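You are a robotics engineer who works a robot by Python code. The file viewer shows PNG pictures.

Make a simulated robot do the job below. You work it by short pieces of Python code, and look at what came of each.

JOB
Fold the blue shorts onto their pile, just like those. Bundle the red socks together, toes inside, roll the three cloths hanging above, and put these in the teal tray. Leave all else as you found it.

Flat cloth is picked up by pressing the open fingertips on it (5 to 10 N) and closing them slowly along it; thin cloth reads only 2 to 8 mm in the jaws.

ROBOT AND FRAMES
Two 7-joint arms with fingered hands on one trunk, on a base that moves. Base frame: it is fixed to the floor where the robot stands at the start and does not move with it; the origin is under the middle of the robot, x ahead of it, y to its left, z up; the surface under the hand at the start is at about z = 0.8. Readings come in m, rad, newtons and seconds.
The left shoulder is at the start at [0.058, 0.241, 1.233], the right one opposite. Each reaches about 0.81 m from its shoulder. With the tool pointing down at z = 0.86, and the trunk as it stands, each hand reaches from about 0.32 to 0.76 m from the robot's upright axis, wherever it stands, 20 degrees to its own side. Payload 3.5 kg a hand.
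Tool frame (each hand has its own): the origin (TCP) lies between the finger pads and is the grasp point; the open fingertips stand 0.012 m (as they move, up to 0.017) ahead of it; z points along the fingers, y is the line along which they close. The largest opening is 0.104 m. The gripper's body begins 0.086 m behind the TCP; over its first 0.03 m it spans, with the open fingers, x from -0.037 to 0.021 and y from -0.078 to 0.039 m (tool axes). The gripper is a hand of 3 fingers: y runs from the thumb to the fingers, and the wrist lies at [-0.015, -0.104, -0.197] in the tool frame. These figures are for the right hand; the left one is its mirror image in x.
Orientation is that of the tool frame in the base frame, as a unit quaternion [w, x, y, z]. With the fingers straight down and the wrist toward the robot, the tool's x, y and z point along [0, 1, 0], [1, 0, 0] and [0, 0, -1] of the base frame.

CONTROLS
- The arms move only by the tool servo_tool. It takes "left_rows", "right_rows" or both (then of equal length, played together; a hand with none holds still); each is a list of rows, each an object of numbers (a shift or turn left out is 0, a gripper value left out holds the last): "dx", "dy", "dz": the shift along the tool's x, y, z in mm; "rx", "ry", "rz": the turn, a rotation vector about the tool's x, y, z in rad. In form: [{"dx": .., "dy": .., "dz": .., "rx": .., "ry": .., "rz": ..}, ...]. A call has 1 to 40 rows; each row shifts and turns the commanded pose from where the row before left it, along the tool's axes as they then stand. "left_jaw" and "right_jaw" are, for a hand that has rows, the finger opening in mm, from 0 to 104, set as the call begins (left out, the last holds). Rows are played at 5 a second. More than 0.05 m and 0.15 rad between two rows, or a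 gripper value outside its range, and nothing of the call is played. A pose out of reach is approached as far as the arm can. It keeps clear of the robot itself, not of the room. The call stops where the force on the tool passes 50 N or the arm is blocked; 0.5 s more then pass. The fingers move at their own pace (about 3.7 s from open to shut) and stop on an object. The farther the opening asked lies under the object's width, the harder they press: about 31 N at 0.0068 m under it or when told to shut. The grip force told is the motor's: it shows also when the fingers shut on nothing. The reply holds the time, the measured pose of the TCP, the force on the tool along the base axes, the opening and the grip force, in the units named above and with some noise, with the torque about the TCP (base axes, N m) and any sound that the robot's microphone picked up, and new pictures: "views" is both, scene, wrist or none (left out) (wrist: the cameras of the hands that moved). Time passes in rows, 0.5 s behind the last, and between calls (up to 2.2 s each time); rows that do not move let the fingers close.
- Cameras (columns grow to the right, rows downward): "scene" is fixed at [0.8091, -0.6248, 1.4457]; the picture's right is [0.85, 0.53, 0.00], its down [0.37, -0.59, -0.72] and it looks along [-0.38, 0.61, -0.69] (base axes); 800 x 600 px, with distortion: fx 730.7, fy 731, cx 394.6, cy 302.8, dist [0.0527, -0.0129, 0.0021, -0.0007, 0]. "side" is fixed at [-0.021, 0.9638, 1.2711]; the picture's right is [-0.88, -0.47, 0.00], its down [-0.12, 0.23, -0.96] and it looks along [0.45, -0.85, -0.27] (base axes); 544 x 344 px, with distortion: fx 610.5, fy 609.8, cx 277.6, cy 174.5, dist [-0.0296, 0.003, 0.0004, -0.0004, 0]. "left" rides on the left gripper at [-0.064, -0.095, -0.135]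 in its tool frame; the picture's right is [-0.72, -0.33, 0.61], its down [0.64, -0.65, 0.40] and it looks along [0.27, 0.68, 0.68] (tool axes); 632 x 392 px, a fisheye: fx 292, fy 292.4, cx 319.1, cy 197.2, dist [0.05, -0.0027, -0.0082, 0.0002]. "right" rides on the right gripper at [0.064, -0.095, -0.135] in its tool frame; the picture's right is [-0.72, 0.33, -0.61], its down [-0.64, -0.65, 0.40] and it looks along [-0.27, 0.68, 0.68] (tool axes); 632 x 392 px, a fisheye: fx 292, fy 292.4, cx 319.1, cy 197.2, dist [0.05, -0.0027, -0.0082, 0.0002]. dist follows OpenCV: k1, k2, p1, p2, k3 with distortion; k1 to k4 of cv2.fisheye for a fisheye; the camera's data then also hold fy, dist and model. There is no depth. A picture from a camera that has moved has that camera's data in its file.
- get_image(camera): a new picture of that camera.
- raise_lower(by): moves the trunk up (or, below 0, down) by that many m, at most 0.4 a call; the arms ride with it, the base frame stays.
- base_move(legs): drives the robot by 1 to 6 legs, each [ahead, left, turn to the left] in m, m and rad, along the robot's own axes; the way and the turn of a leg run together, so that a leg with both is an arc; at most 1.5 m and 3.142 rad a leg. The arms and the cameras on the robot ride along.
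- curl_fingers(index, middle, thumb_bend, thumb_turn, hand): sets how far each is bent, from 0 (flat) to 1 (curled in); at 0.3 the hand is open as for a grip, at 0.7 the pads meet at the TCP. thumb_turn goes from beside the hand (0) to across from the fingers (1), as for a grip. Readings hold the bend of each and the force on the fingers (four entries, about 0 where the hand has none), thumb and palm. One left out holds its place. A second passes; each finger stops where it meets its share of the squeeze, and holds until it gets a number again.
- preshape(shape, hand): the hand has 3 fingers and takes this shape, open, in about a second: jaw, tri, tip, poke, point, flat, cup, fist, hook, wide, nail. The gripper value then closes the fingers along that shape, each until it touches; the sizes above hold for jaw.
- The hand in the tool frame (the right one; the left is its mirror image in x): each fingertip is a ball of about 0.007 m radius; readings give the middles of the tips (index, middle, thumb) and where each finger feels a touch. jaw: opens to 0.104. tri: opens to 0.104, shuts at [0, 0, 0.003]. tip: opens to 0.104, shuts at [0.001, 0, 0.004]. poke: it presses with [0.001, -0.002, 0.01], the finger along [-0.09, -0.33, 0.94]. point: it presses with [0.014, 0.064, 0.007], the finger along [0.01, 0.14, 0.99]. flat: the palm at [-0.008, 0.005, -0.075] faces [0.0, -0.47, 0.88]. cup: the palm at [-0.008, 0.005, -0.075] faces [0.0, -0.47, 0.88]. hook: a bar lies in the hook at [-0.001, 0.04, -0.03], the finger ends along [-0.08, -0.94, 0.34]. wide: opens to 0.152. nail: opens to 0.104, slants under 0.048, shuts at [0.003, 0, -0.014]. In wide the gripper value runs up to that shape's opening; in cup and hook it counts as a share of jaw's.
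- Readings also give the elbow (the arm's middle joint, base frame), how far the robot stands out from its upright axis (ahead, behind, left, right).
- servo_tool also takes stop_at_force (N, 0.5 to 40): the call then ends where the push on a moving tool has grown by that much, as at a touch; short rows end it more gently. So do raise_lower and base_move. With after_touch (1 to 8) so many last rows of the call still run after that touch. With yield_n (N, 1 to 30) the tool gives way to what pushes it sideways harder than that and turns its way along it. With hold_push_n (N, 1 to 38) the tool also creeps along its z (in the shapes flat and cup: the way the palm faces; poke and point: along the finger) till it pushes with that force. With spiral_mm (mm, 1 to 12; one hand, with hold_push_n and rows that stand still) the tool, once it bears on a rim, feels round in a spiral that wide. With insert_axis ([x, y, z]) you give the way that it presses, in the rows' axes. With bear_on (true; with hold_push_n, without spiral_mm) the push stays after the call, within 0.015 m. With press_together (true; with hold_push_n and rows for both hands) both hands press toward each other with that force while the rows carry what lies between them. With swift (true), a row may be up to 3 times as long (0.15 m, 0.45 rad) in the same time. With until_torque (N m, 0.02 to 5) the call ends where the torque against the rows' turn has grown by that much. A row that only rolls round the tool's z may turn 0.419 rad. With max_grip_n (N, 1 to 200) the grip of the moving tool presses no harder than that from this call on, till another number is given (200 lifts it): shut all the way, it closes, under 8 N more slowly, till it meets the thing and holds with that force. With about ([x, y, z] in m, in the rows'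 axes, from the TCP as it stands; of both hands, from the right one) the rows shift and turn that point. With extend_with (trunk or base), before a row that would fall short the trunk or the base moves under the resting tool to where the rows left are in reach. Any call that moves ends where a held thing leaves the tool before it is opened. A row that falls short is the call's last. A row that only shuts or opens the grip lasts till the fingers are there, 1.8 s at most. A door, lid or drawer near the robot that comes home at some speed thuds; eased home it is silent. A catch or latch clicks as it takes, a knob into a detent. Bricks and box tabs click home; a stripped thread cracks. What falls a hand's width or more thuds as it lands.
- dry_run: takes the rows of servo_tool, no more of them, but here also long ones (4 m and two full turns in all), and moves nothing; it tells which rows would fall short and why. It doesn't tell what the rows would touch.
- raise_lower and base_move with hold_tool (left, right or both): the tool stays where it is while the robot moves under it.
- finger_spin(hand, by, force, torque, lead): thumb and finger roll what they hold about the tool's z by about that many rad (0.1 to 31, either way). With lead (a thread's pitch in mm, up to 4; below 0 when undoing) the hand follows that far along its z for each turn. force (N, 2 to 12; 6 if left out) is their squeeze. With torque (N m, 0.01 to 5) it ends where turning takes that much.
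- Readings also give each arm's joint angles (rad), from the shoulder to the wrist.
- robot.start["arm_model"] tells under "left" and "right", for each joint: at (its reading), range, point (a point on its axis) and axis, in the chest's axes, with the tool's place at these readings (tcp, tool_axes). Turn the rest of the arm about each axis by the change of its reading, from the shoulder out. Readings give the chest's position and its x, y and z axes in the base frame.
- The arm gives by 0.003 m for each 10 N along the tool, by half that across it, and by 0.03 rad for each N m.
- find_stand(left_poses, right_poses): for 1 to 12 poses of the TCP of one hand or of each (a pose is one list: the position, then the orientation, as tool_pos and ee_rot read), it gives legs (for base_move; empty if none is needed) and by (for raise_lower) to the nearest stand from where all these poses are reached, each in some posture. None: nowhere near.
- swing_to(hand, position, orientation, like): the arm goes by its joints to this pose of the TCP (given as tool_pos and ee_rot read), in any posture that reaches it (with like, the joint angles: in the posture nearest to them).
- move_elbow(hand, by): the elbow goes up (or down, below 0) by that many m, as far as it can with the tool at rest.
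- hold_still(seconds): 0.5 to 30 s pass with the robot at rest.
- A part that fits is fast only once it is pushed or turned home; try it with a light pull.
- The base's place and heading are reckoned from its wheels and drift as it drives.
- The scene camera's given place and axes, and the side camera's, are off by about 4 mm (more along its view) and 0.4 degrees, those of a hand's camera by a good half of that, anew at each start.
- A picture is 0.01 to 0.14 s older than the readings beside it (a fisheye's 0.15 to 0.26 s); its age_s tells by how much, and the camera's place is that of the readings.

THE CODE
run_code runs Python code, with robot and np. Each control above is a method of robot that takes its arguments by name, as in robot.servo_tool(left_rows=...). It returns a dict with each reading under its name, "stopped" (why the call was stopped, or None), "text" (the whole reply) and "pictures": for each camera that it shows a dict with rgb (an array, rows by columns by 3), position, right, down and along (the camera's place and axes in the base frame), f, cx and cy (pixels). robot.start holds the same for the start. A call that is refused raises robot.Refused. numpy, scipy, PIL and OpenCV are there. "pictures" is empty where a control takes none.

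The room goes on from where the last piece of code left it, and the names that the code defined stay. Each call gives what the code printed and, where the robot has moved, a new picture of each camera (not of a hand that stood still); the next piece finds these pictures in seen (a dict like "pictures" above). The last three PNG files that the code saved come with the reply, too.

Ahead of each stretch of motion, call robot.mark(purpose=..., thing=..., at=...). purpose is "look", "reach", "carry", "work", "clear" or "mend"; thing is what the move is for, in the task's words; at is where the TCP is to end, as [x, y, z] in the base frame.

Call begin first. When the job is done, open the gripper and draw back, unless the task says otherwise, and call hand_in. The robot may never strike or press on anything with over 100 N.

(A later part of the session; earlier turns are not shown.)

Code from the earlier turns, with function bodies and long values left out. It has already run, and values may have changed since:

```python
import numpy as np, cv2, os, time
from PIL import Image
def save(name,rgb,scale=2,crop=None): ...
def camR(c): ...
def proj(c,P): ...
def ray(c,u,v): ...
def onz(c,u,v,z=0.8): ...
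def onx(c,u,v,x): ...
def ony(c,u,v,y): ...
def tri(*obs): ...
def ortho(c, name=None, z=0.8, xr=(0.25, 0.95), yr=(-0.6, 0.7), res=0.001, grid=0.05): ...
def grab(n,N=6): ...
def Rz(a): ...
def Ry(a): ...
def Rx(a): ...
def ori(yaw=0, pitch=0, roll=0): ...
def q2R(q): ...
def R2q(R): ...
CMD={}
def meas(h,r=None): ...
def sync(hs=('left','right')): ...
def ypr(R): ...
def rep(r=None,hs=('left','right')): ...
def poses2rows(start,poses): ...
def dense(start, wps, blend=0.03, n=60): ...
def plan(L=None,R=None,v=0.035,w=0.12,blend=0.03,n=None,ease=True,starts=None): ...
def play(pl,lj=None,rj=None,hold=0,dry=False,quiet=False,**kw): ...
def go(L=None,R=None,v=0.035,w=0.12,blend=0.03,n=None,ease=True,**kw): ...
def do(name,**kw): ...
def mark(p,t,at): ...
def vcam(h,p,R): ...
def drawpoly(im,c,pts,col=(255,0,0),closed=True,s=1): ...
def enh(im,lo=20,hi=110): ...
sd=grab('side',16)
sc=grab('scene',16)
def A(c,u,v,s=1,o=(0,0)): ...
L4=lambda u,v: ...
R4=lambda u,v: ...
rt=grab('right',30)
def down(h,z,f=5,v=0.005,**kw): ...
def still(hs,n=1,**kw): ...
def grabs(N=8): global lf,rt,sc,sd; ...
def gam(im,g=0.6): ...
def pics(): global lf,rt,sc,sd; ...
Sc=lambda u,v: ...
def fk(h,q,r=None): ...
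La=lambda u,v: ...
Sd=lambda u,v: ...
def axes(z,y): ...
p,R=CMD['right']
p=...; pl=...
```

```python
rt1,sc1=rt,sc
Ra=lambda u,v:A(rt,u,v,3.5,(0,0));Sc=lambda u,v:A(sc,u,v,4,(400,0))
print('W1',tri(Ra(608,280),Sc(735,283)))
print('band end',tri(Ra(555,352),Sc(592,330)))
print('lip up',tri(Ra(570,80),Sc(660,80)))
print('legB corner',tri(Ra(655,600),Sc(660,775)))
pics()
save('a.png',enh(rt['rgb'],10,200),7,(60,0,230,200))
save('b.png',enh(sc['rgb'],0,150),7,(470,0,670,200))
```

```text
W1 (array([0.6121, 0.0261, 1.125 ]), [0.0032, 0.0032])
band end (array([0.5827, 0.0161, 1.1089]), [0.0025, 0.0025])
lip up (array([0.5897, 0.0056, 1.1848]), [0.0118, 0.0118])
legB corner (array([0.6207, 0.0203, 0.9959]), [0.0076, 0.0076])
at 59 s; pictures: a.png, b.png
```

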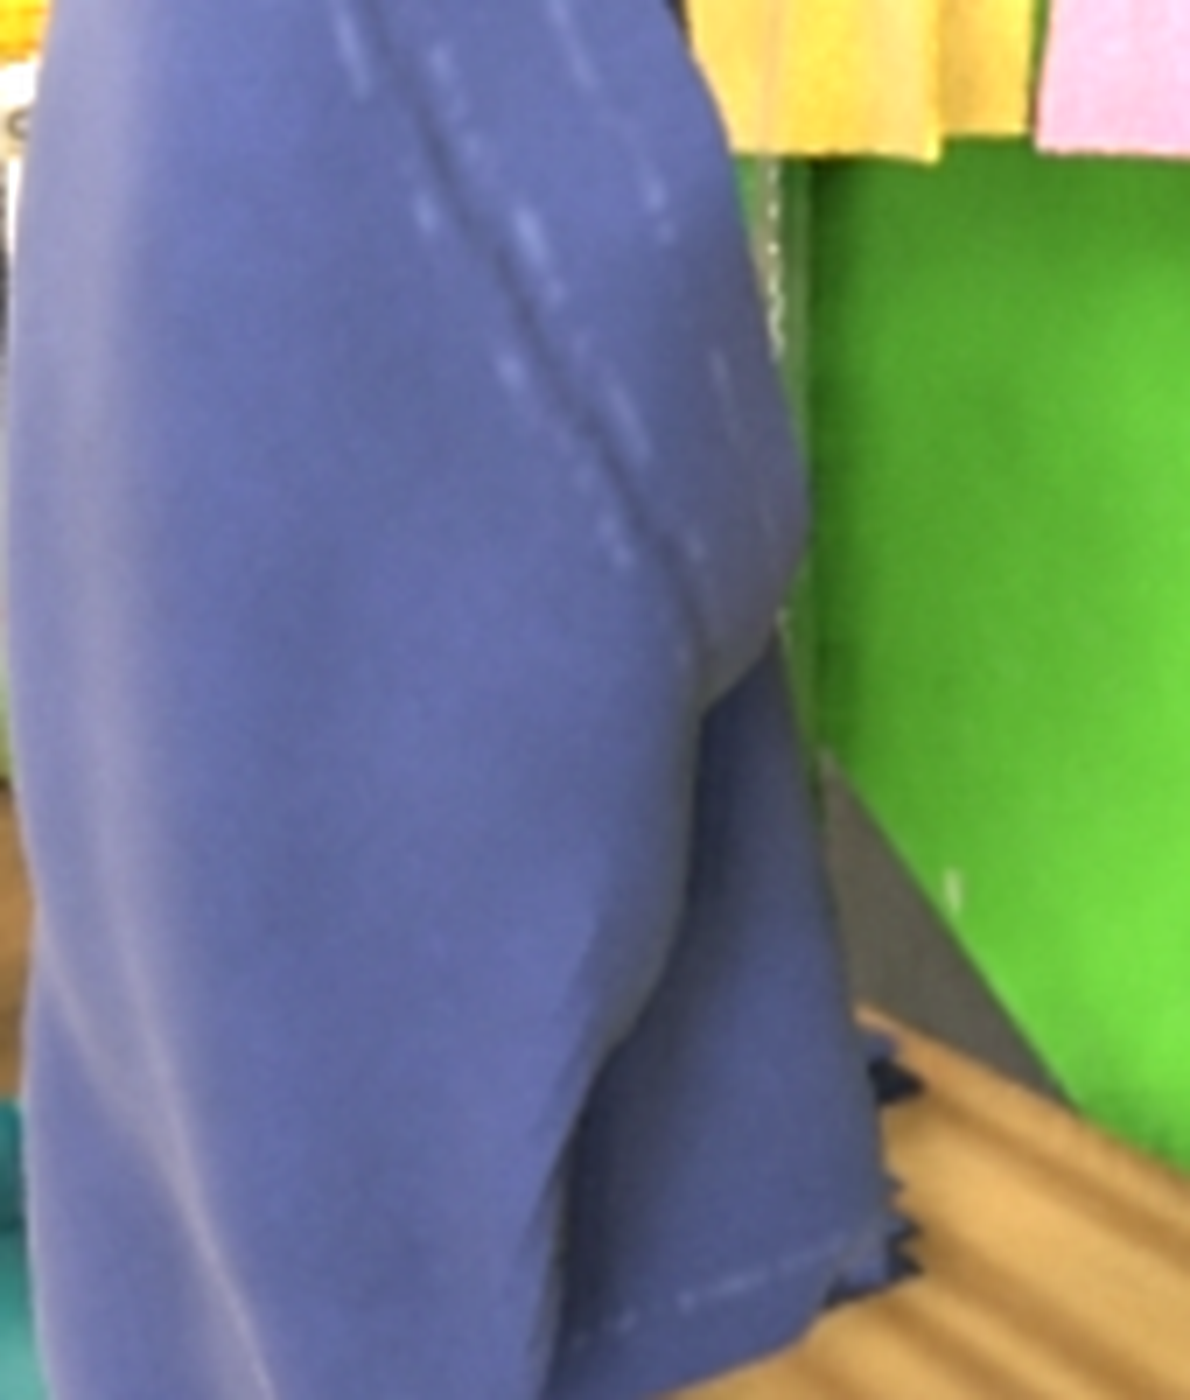

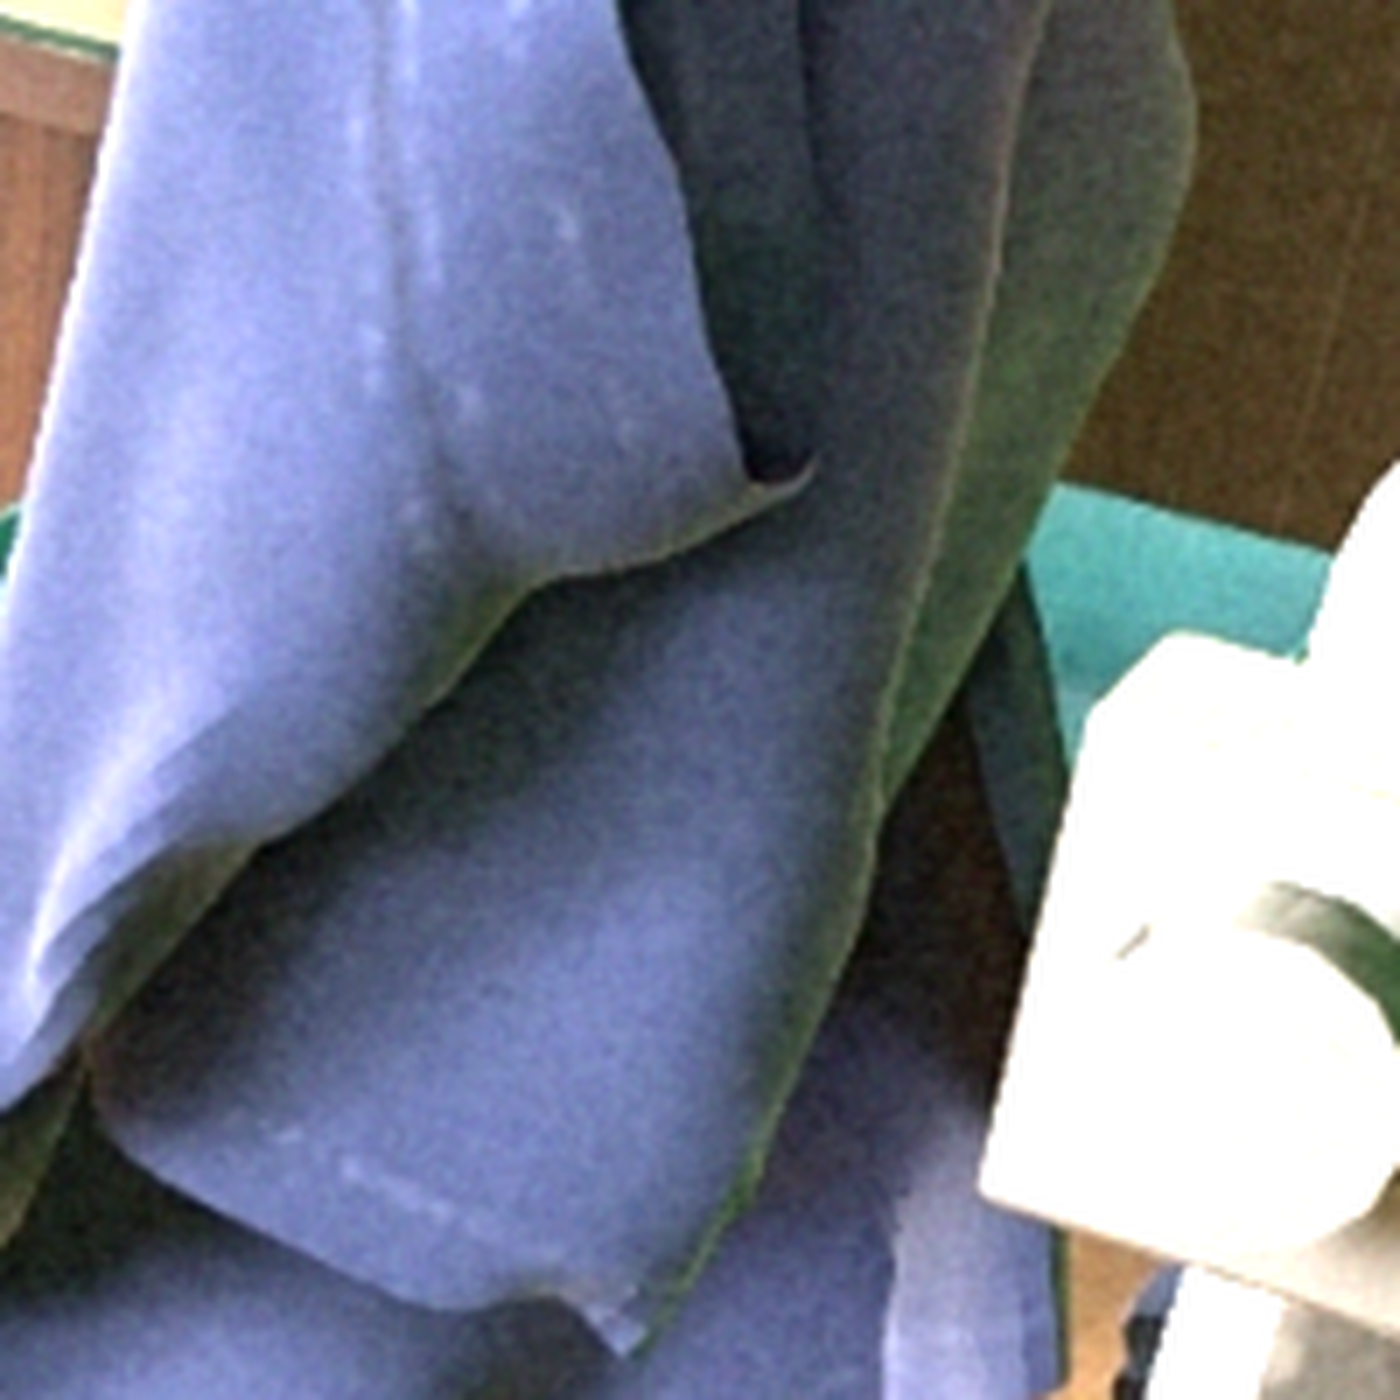

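```python
def hz(az,el,h='right'):
    z=np.array([np.cos(np.radians(az))*np.cos(np.radians(el)),np.sin(np.radians(az))*np.cos(np.radians(el)),np.sin(np.radians(el))])
    a=az-90 if h=='right' else az+90
    return axes(z,(np.cos(np.radians(a)),np.sin(np.radians(a)),0))
for p,RL in [((0.49,0.06,1.44),ori(-95,28,25)),((0.49,0.06,1.44),ori(-105,35,30)),((0.50,0.08,1.44),ori(-115,40,35))]:
    play(plan(L=[(p,RL)],v=0.03,w=0.07),dry=True)
for az in (130,145,160):
    Rg=hz(az,-20);pg=np.array([0.51,0.0,1.135])
    play(plan(R=[(pg-0.1*Rg[:,2],Rg),(pg,Rg)]),dry=True);print((pg+Rg@np.array([-0.015,-0.104,-0.297])))
```

```text
dry 9 every row is in reach
left fingertips at the last pose, as now bent (base frame): [[0.484, 0.054, 1.434], [0.5, 0.055, 1.441], [0.493, 0.064, 1.433]]
dry 13 every row is in reach
left fingertips at the last pose, as now bent (base frame): [[0.483, 0.055, 1.434], [0.499, 0.053, 1.442], [0.494, 0.062, 1.433]]
dry 16 every row is in reach
left fingertips at the last pose, as now bent (base frame): [[0.493, 0.076, 1.434], [0.507, 0.071, 1.444], [0.505, 0.081, 1.433]]
dry 11 every row is in reach
right fingertips at the last pose, as now bent (base frame): [[0.544, 0.034, 1.138], [0.547, 0.03, 1.122], [0.473, -0.029, 1.133]]
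[ 0.613  -0.2846  1.2225]
dry 13 right hand would fall short: row 9, 10 (row 9: the arm is stretched; short by 0.019 m and 0.105 rad; another posture of the arm reaches the last pose; with extend_with the robot looks for a place from which the rows are in reach)
right fingertips at the last pose, as now bent (base frame): [[0.534, 0.041, 1.138], [0.538, 0.038, 1.122], [0.481, -0.038, 1.133]]
[ 0.6832 -0.2482  1.2225]
dry 15 right hand would fall short: row 9, 10, 11, 12 (row 9: the arm is stretched; short by 0.019 m and 0.105 rad; the last pose is in reach with the trunk moved by -0.1 m; with extend_with the robot looks for a place from which the rows are in reach)
right fingertips at the last pose, as now bent (base frame): [[0.522, 0.046, 1.138], [0.527, 0.044, 1.122], [0.492, -0.044, 1.133]]
[ 0.7415 -0.1949  1.2225]
at 60 s; pictures: scene, side
```

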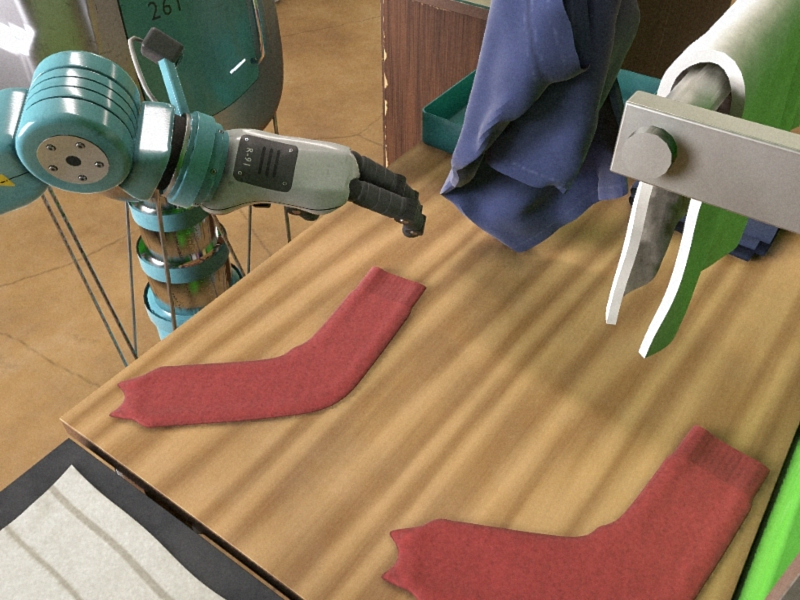

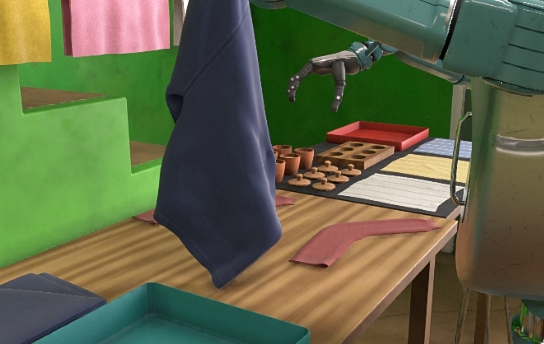

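```python
mark('reach','blue shorts, other waistband corner',(0.52,0.03,1.14))
pl=plan(L=[((0.49,0.08,1.45),ori(-115,40,35))],R=[((0.57,-0.10,1.16),hz(125,-20))],v=0.03,w=0.07)
rr=play(pl,dry=True)
if 'every row' in rr['text']:
    r=play(pl,rj=50,hold=5)
    pics()
    save('a.png',enh(rt['rgb'],10,200),3.5,(0,0,400,392))
    save('b.png',enh(sc['rgb'],0,150),5,(370,0,650,260))
```

```text
dry 16 every row is in reach
left fingertips at the last pose, as now bent (base frame): [[0.482, 0.076, 1.444], [0.497, 0.071, 1.454], [0.495, 0.081, 1.443]]
right fingertips at the last pose, as now bent (base frame): [[0.606, -0.069, 1.163], [0.609, -0.074, 1.147], [0.53, -0.126, 1.158]]
t 64.7 stopped: None
  left [0.4895 0.0782 1.4491] ypr [-114.6   39.9   35. ] err [-0.5 -1.8 -0.9] F [0.6, -0.1, -1.7] gap 0.0 grip 30.7 ff [0.1, 0.0, 0.1, 0.0, 0.1, 0.0] q [ 1.95  0.22 -0.47  0.64  2.17 -1.82 -1.38]
  right [ 0.5707 -0.1006  1.1587] ypr [35.1  0.  70.2] err [ 0.7 -0.6 -1.3] F [1.2, -3.0, -1.2] gap 0.0492 grip 0.0 ff [0.0, 0.0, 0.0, 0.0, 0.0, 0.0] q [ 1.25  0.4  -0.55  0.95  1.94 -1.45  0.19]
   ["left joints allow a turn about the tool's z of: [0.0, -3.665]", "right joints allow a turn about the tool's z of: [1.396, -0.524]"]
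at 65 s; pictures: scene, right, left, side, a.png, b.png
```

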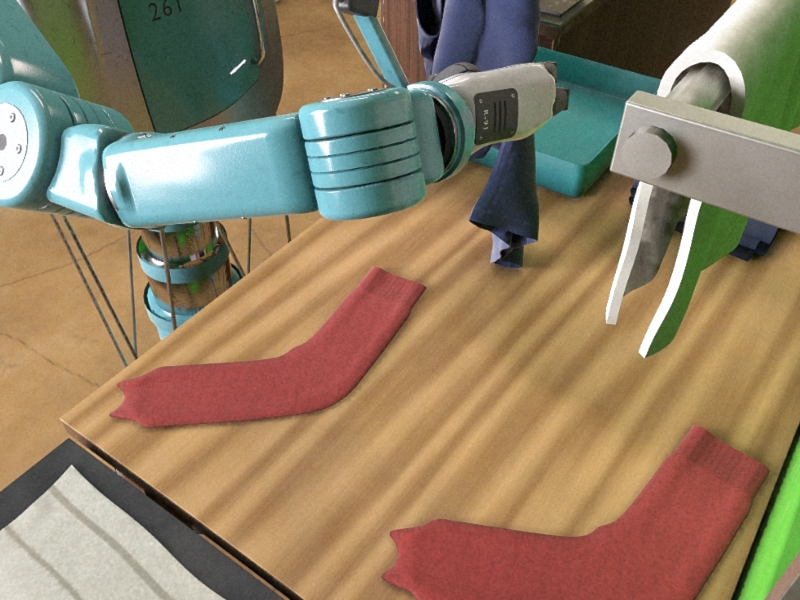

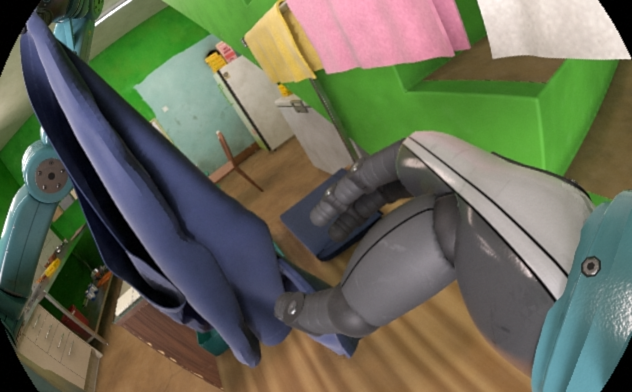

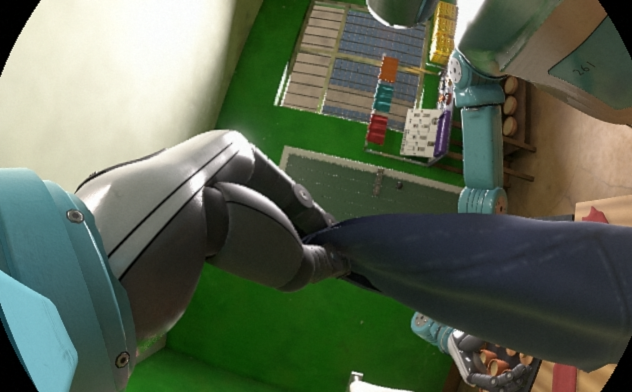

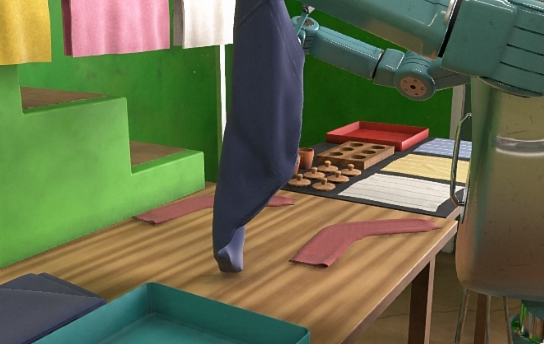

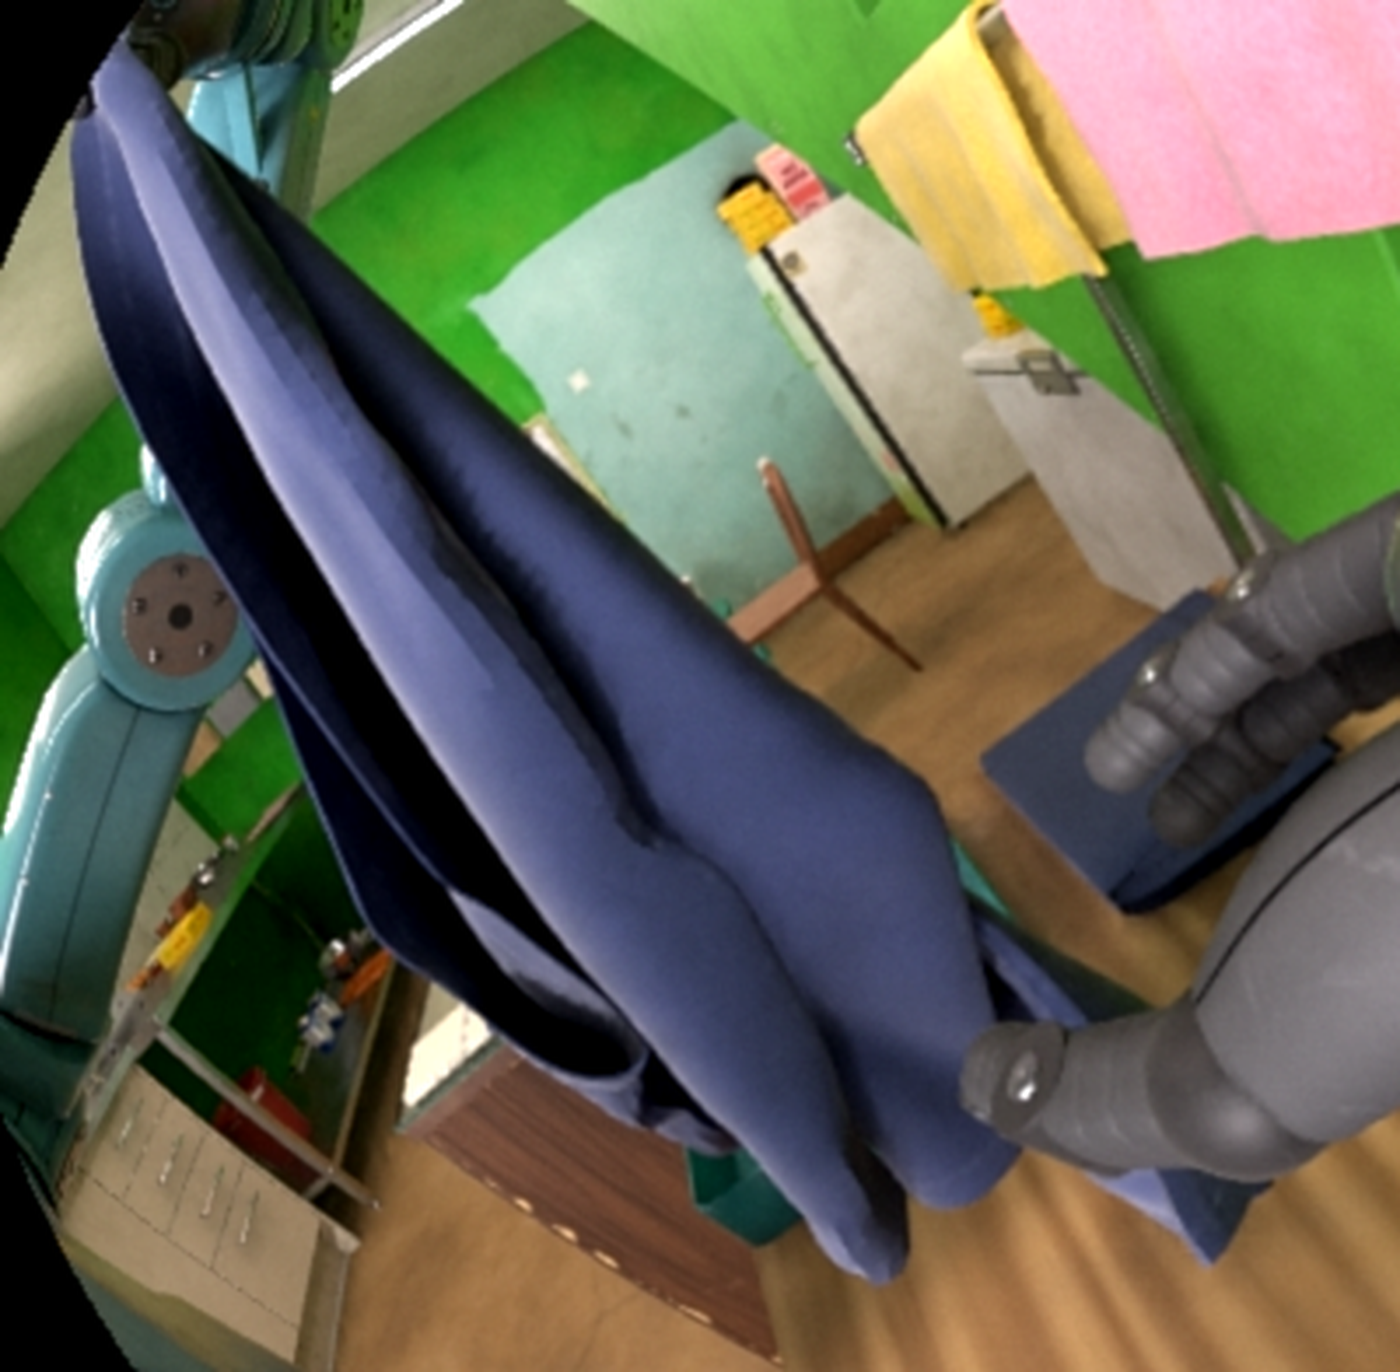

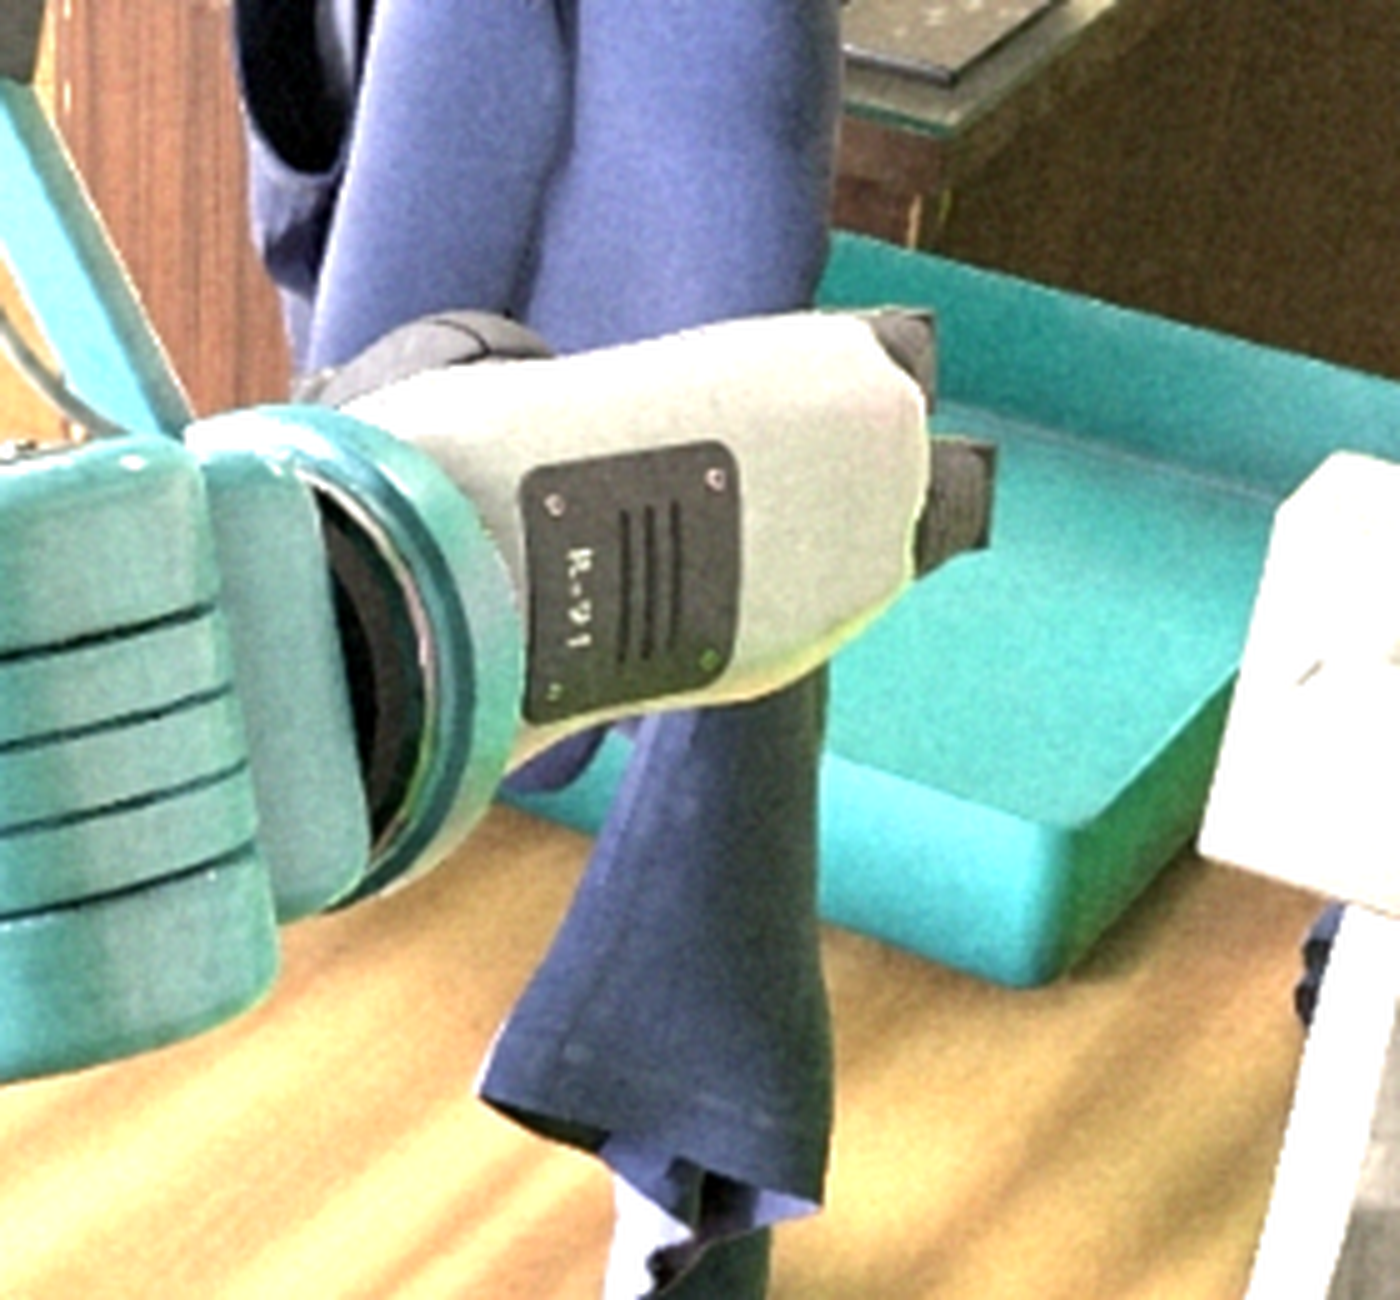

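```python
pics()
save('a.png',enh(rt['rgb'],5,130),7,(90,200,290,392))
save('b.png',enh(sc['rgb'],0,150),9,(400,0,560,110))
save('c.png',enh(sd['rgb'],10,130),5,(180,0,340,280))
```

```text
at 67 s; pictures: a.png, b.png, c.png
```

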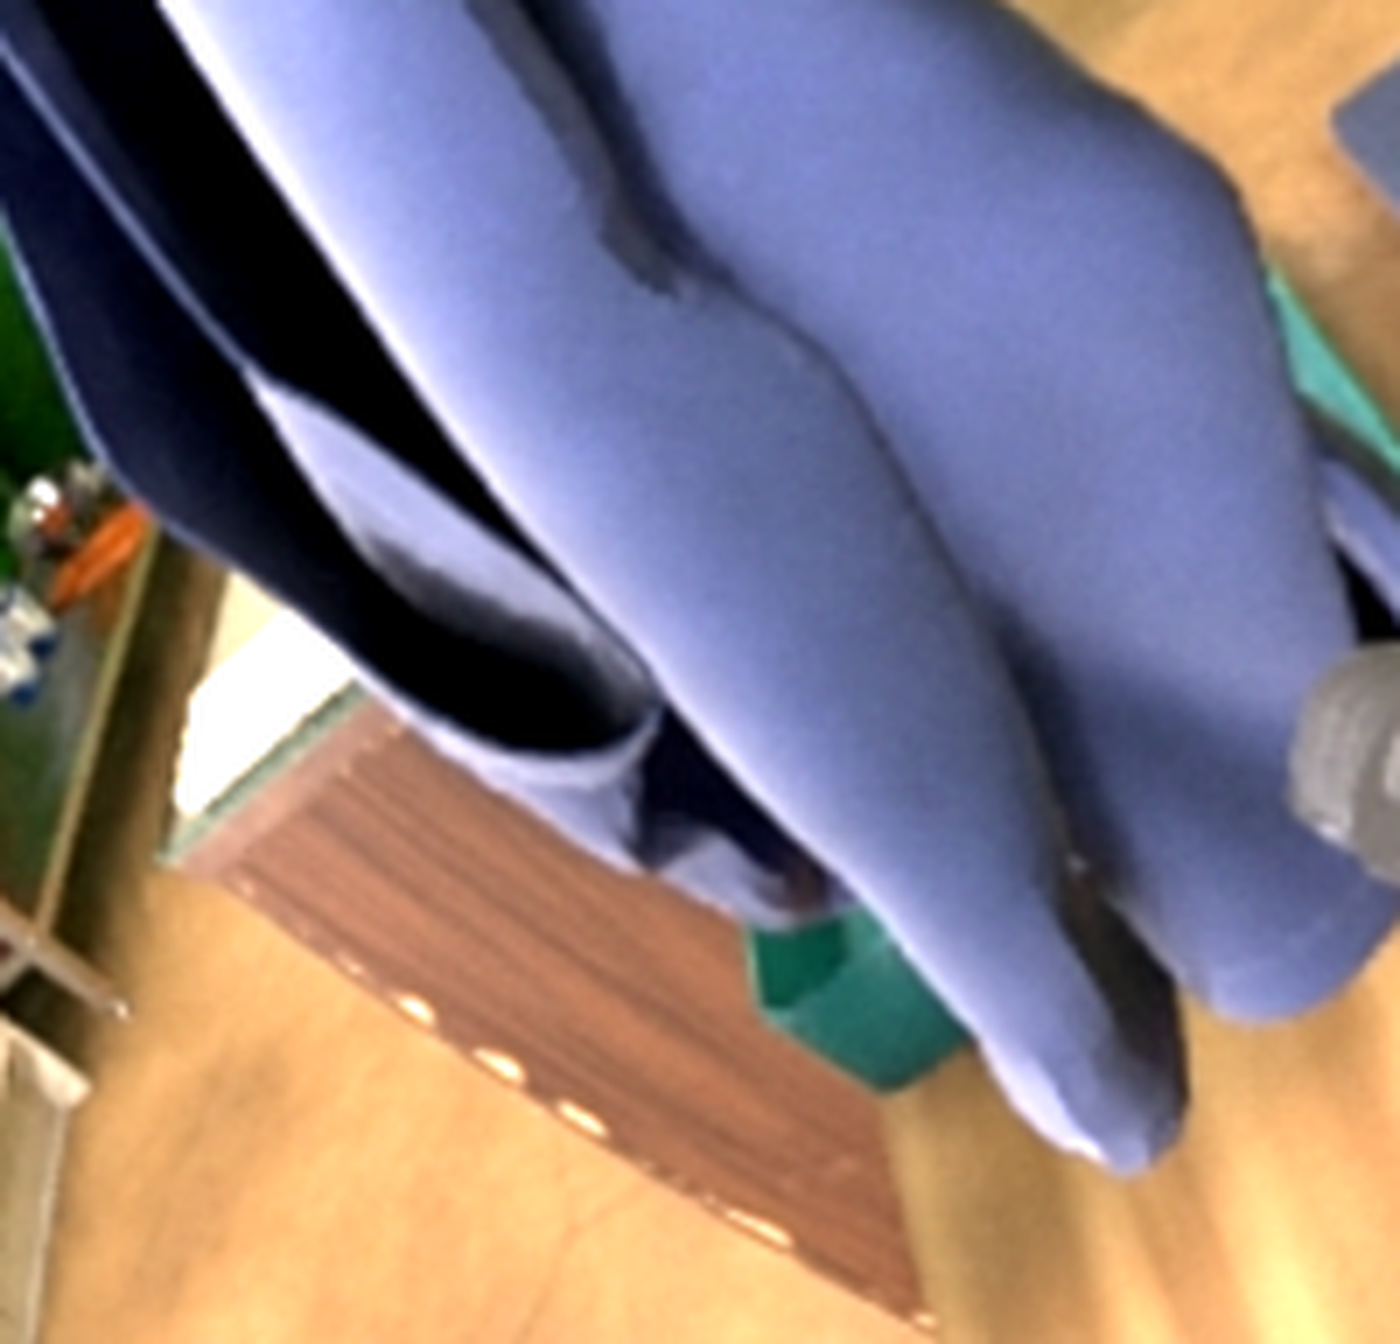

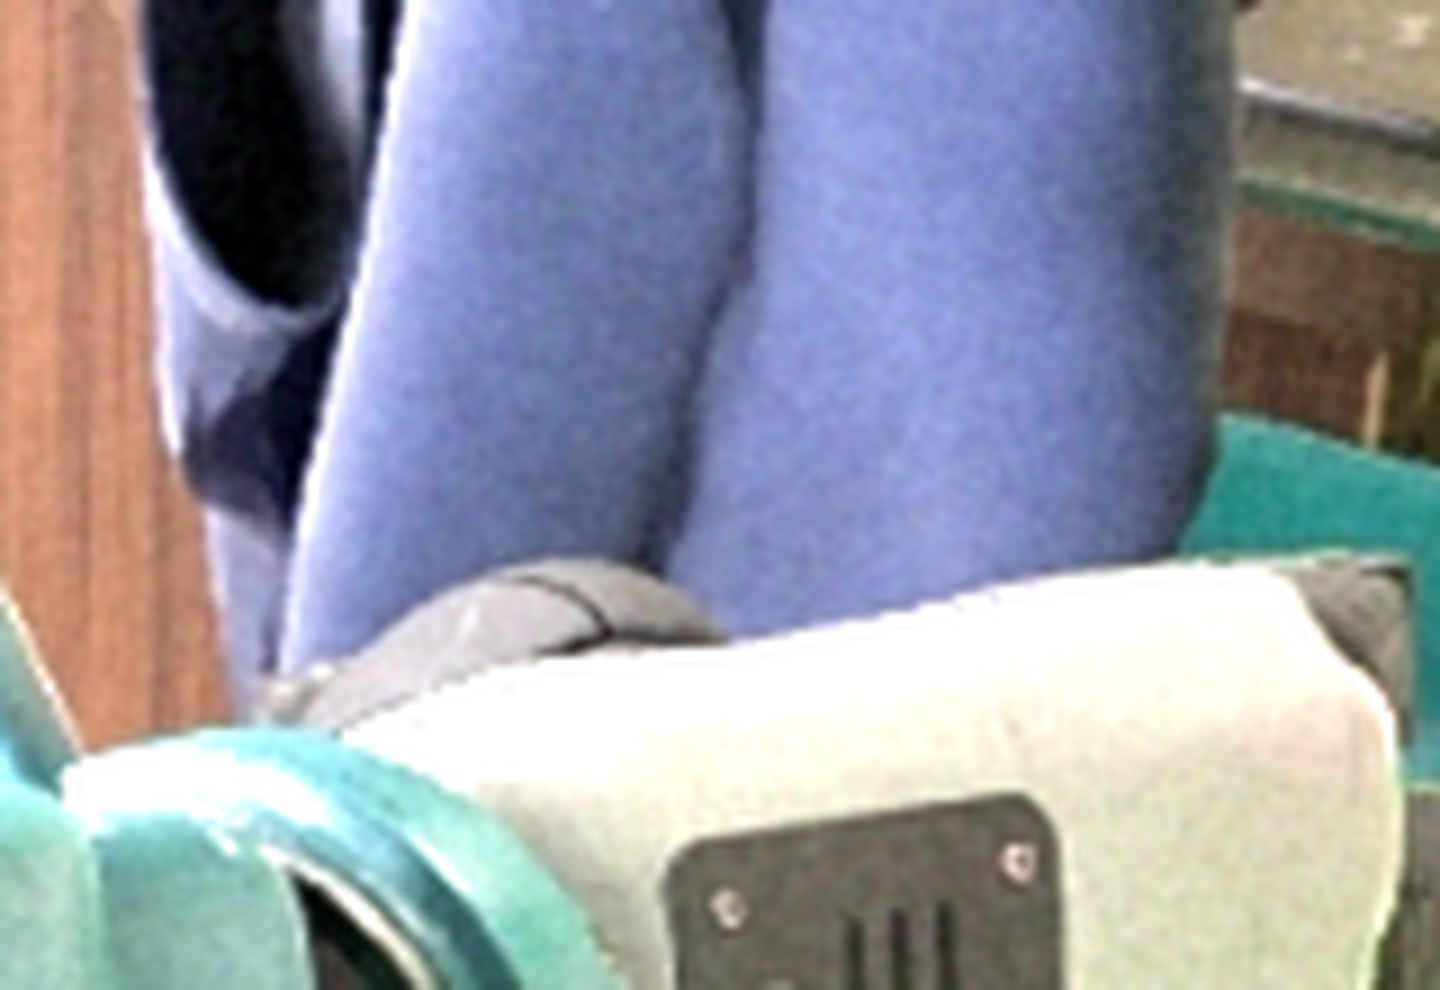

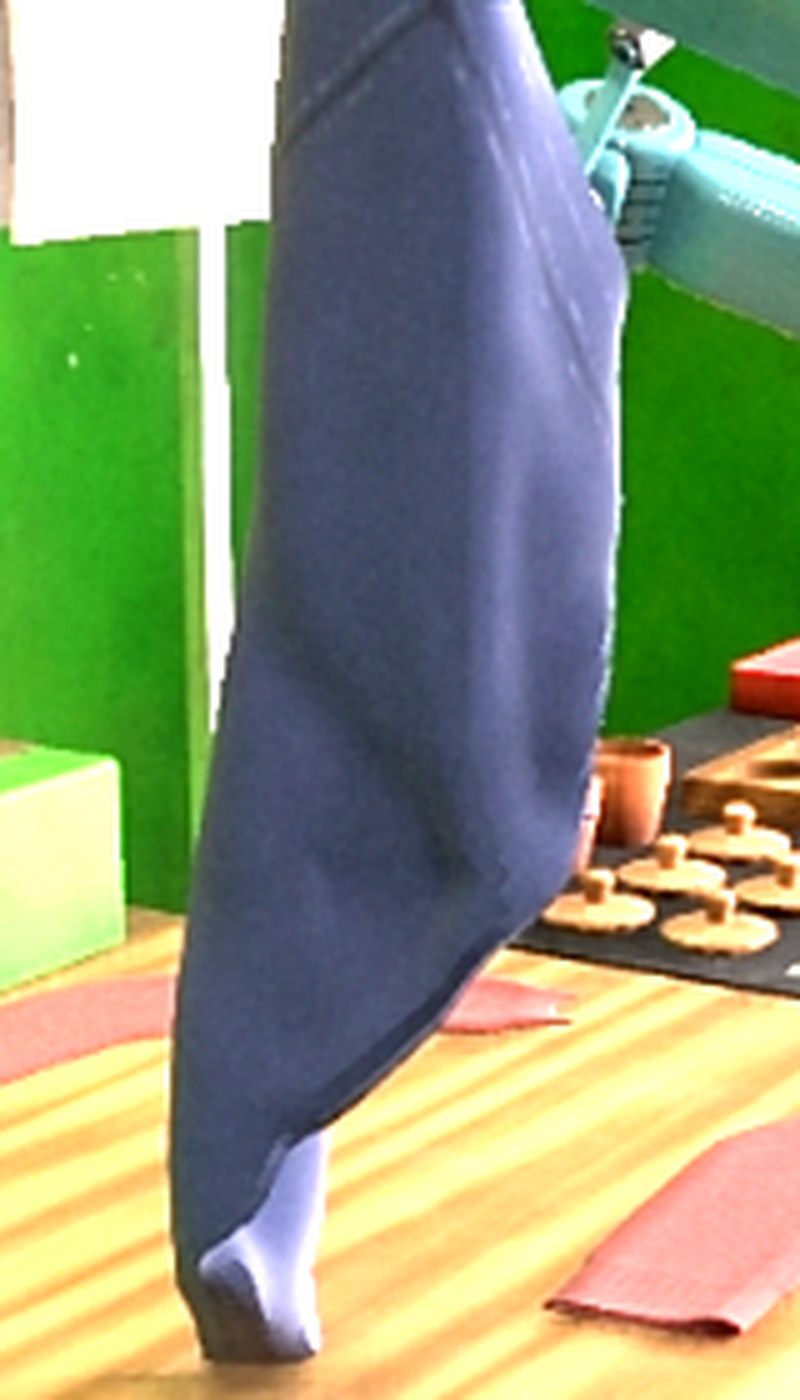

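```python
Ra=lambda u,v:A(rt,u,v,7,(90,200));Sc=lambda u,v:A(sc,u,v,9,(400,0));Sd=lambda u,v:A(sd,u,v,5,(180,0))
print('W1 loop bottom',tri(Ra(630,745),Sc(300,318)))
print('band end',tri(Ra(645,865),Sc(200,480)))
print('left lip kink',tri(Ra(120,480),Sd(625,270)))
print('legB dimple',tri(Ra(700,280),Sc(745,180)))
def epi(c1,uv,c2,name,s,crop,ts=np.arange(0.1,1.2,0.02),lo=0,hi=150):
    im=np.array(Image.fromarray(enh(c2['rgb'],lo,hi)).crop(crop).resize((int((crop[2]-crop[0])*s),int((crop[3]-crop[1])*s)),Image.LANCZOS))
    for (u,v) in uv:
        o,w=ray(c1,u,v)
        for t in ts:
            P=o+w*t;q=(proj(c2,P)-np.array(crop[:2])+0.5)*s
            if 0<q[0]<im.shape[1] and 0<q[1]<im.shape[0]:
                cv2.circle(im,(int(q[0]),int(q[1])),3,(255,0,0),-1);cv2.putText(im,'%.3f %.3f %.3f'%tuple(P),(int(q[0])+4,int(q[1])),0,0.45,(255,255,0),1,cv2.LINE_AA)
    Image.fromarray(im).save(name)
epi(sc,[Sc(380,150)[1:],Sc(310,480)[1:]],rt,'a.png',7,(90,200,290,392),ts=np.arange(0.6,1.0,0.02))
```

```text
W1 loop bottom (array([0.4315, 0.0565, 1.1032]), [0.0005, 0.0005])
band end (array([0.3977, 0.0937, 1.0605]), [0.0015, 0.0015])
left lip kink (array([0.4167, 0.0399, 1.197 ]), [0.0006, 0.0006])
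legB dimple (array([0.5073, 0.0126, 1.1623]), [0.0098, 0.0098])
at 67 s; pictures: a.png
```

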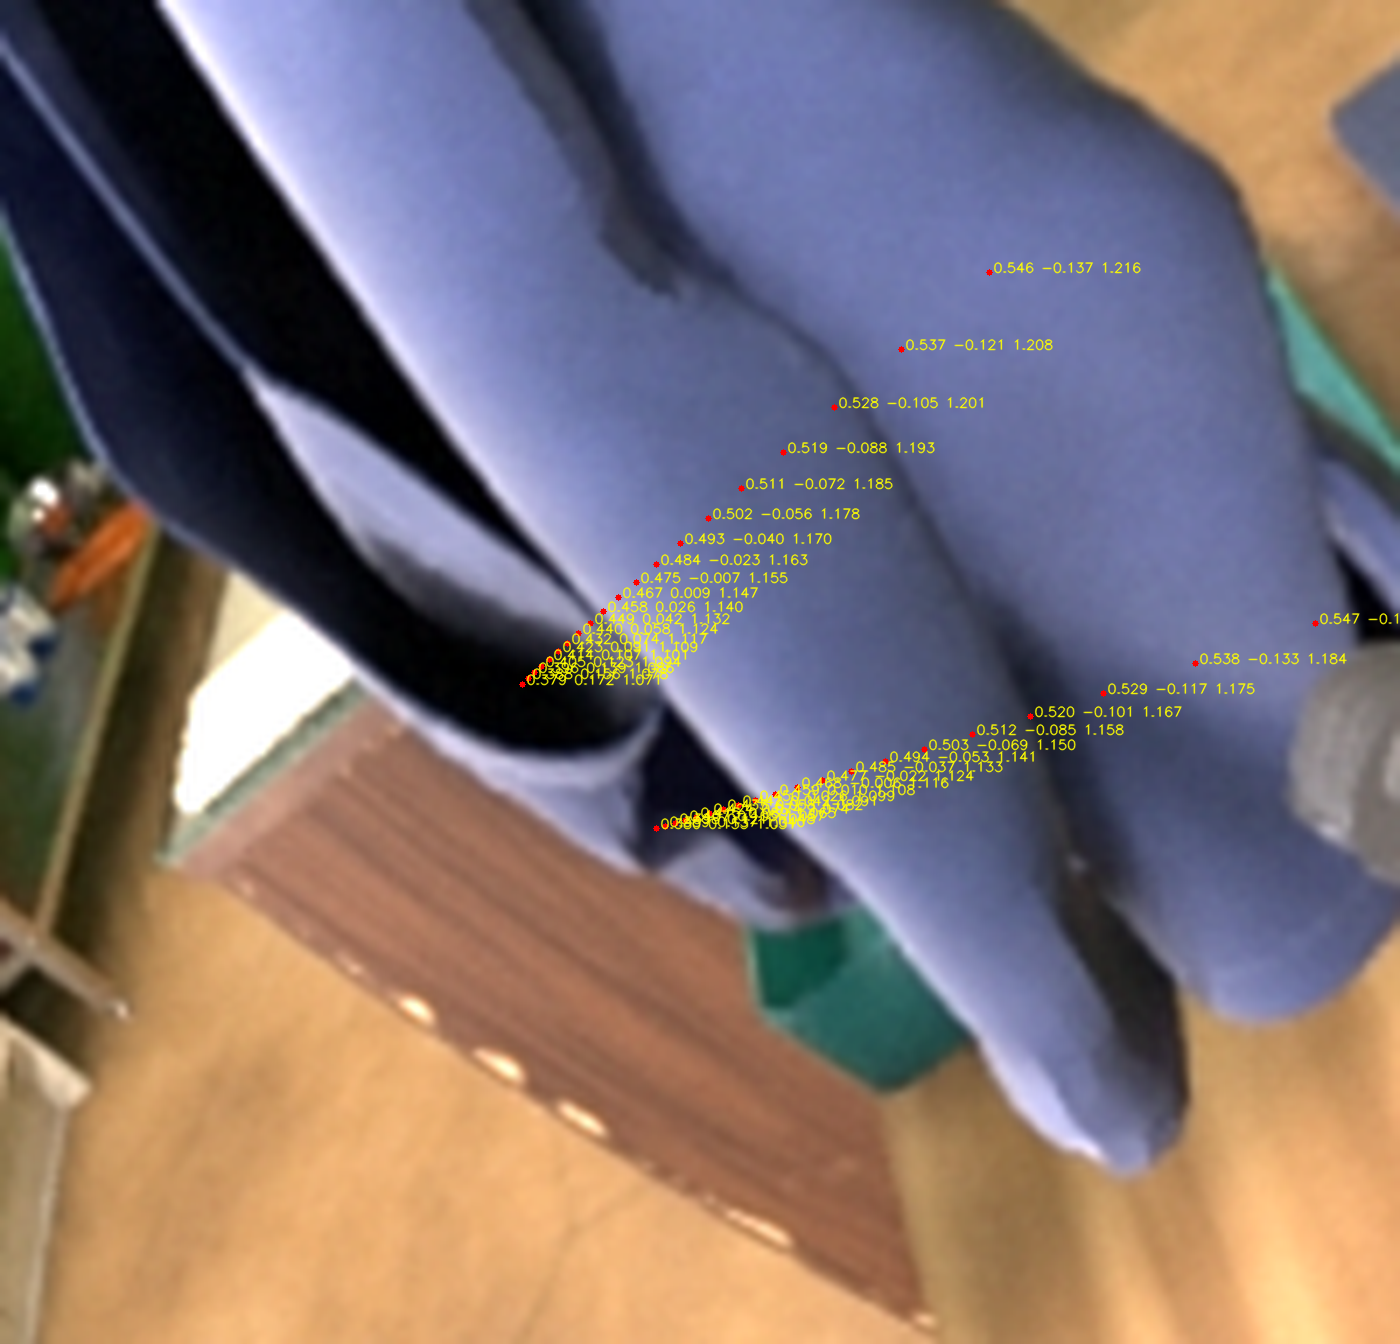

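```python
Rg=hz(92,-22);pg=np.array([0.416,0.074,1.113])
mark('reach','blue shorts, other waistband corner',pg)
pl=plan(R=[((0.45,-0.07,1.16),hz(100,-22)),(pg-0.085*Rg[:,2],Rg)],v=0.03,w=0.1)
rr=play(pl,dry=True)
if 'every row' in rr['text']:
    r=play(pl)
    pics()
    im=enh(rt['rgb'],5,150)
    im=np.array(Image.fromarray(im).resize((632*3,392*3),Image.LANCZOS))
    for off,col in (((0.006,0.032,0.004),(255,0,0)),((-0.011,0.032,0.004),(255,128,0)),((0,-0.032,0.003),(0,255,0))):
        drawpoly(im,rt,[pg+Rg@np.array(off)-0.085*Rg[:,2],pg+Rg@np.array(off)],col,False,3)
    Image.fromarray(im[:,:1500]).save('a.png')
    save('b.png',enh(sc['rgb'],0,150),6,(340,0,560,160))
```

```text
dry 8 every row is in reach
right fingertips at the last pose, as now bent (base frame): [[0.452, 0.002, 1.148], [0.452, -0.004, 1.132], [0.387, -0.003, 1.143]]
t 69.4 stopped: None
  right [ 0.4197 -0.0045  1.1437] ypr [ 1.5 -0.3 68. ] err [ 0.9  0.3 -1.1] F [0.9, -1.9, -0.9] gap 0.0492 grip 0.1 ff [0.1, 0.1, 0.1, 0.0, 0.0, 0.0] q [ 0.78  0.66 -0.67  2.39  0.78 -0.98  1.7 ]
   ["right joints allow a turn about the tool's z of: [1.745, -0.698]"]
at 70 s; pictures: scene, right, side, a.png, b.png
```

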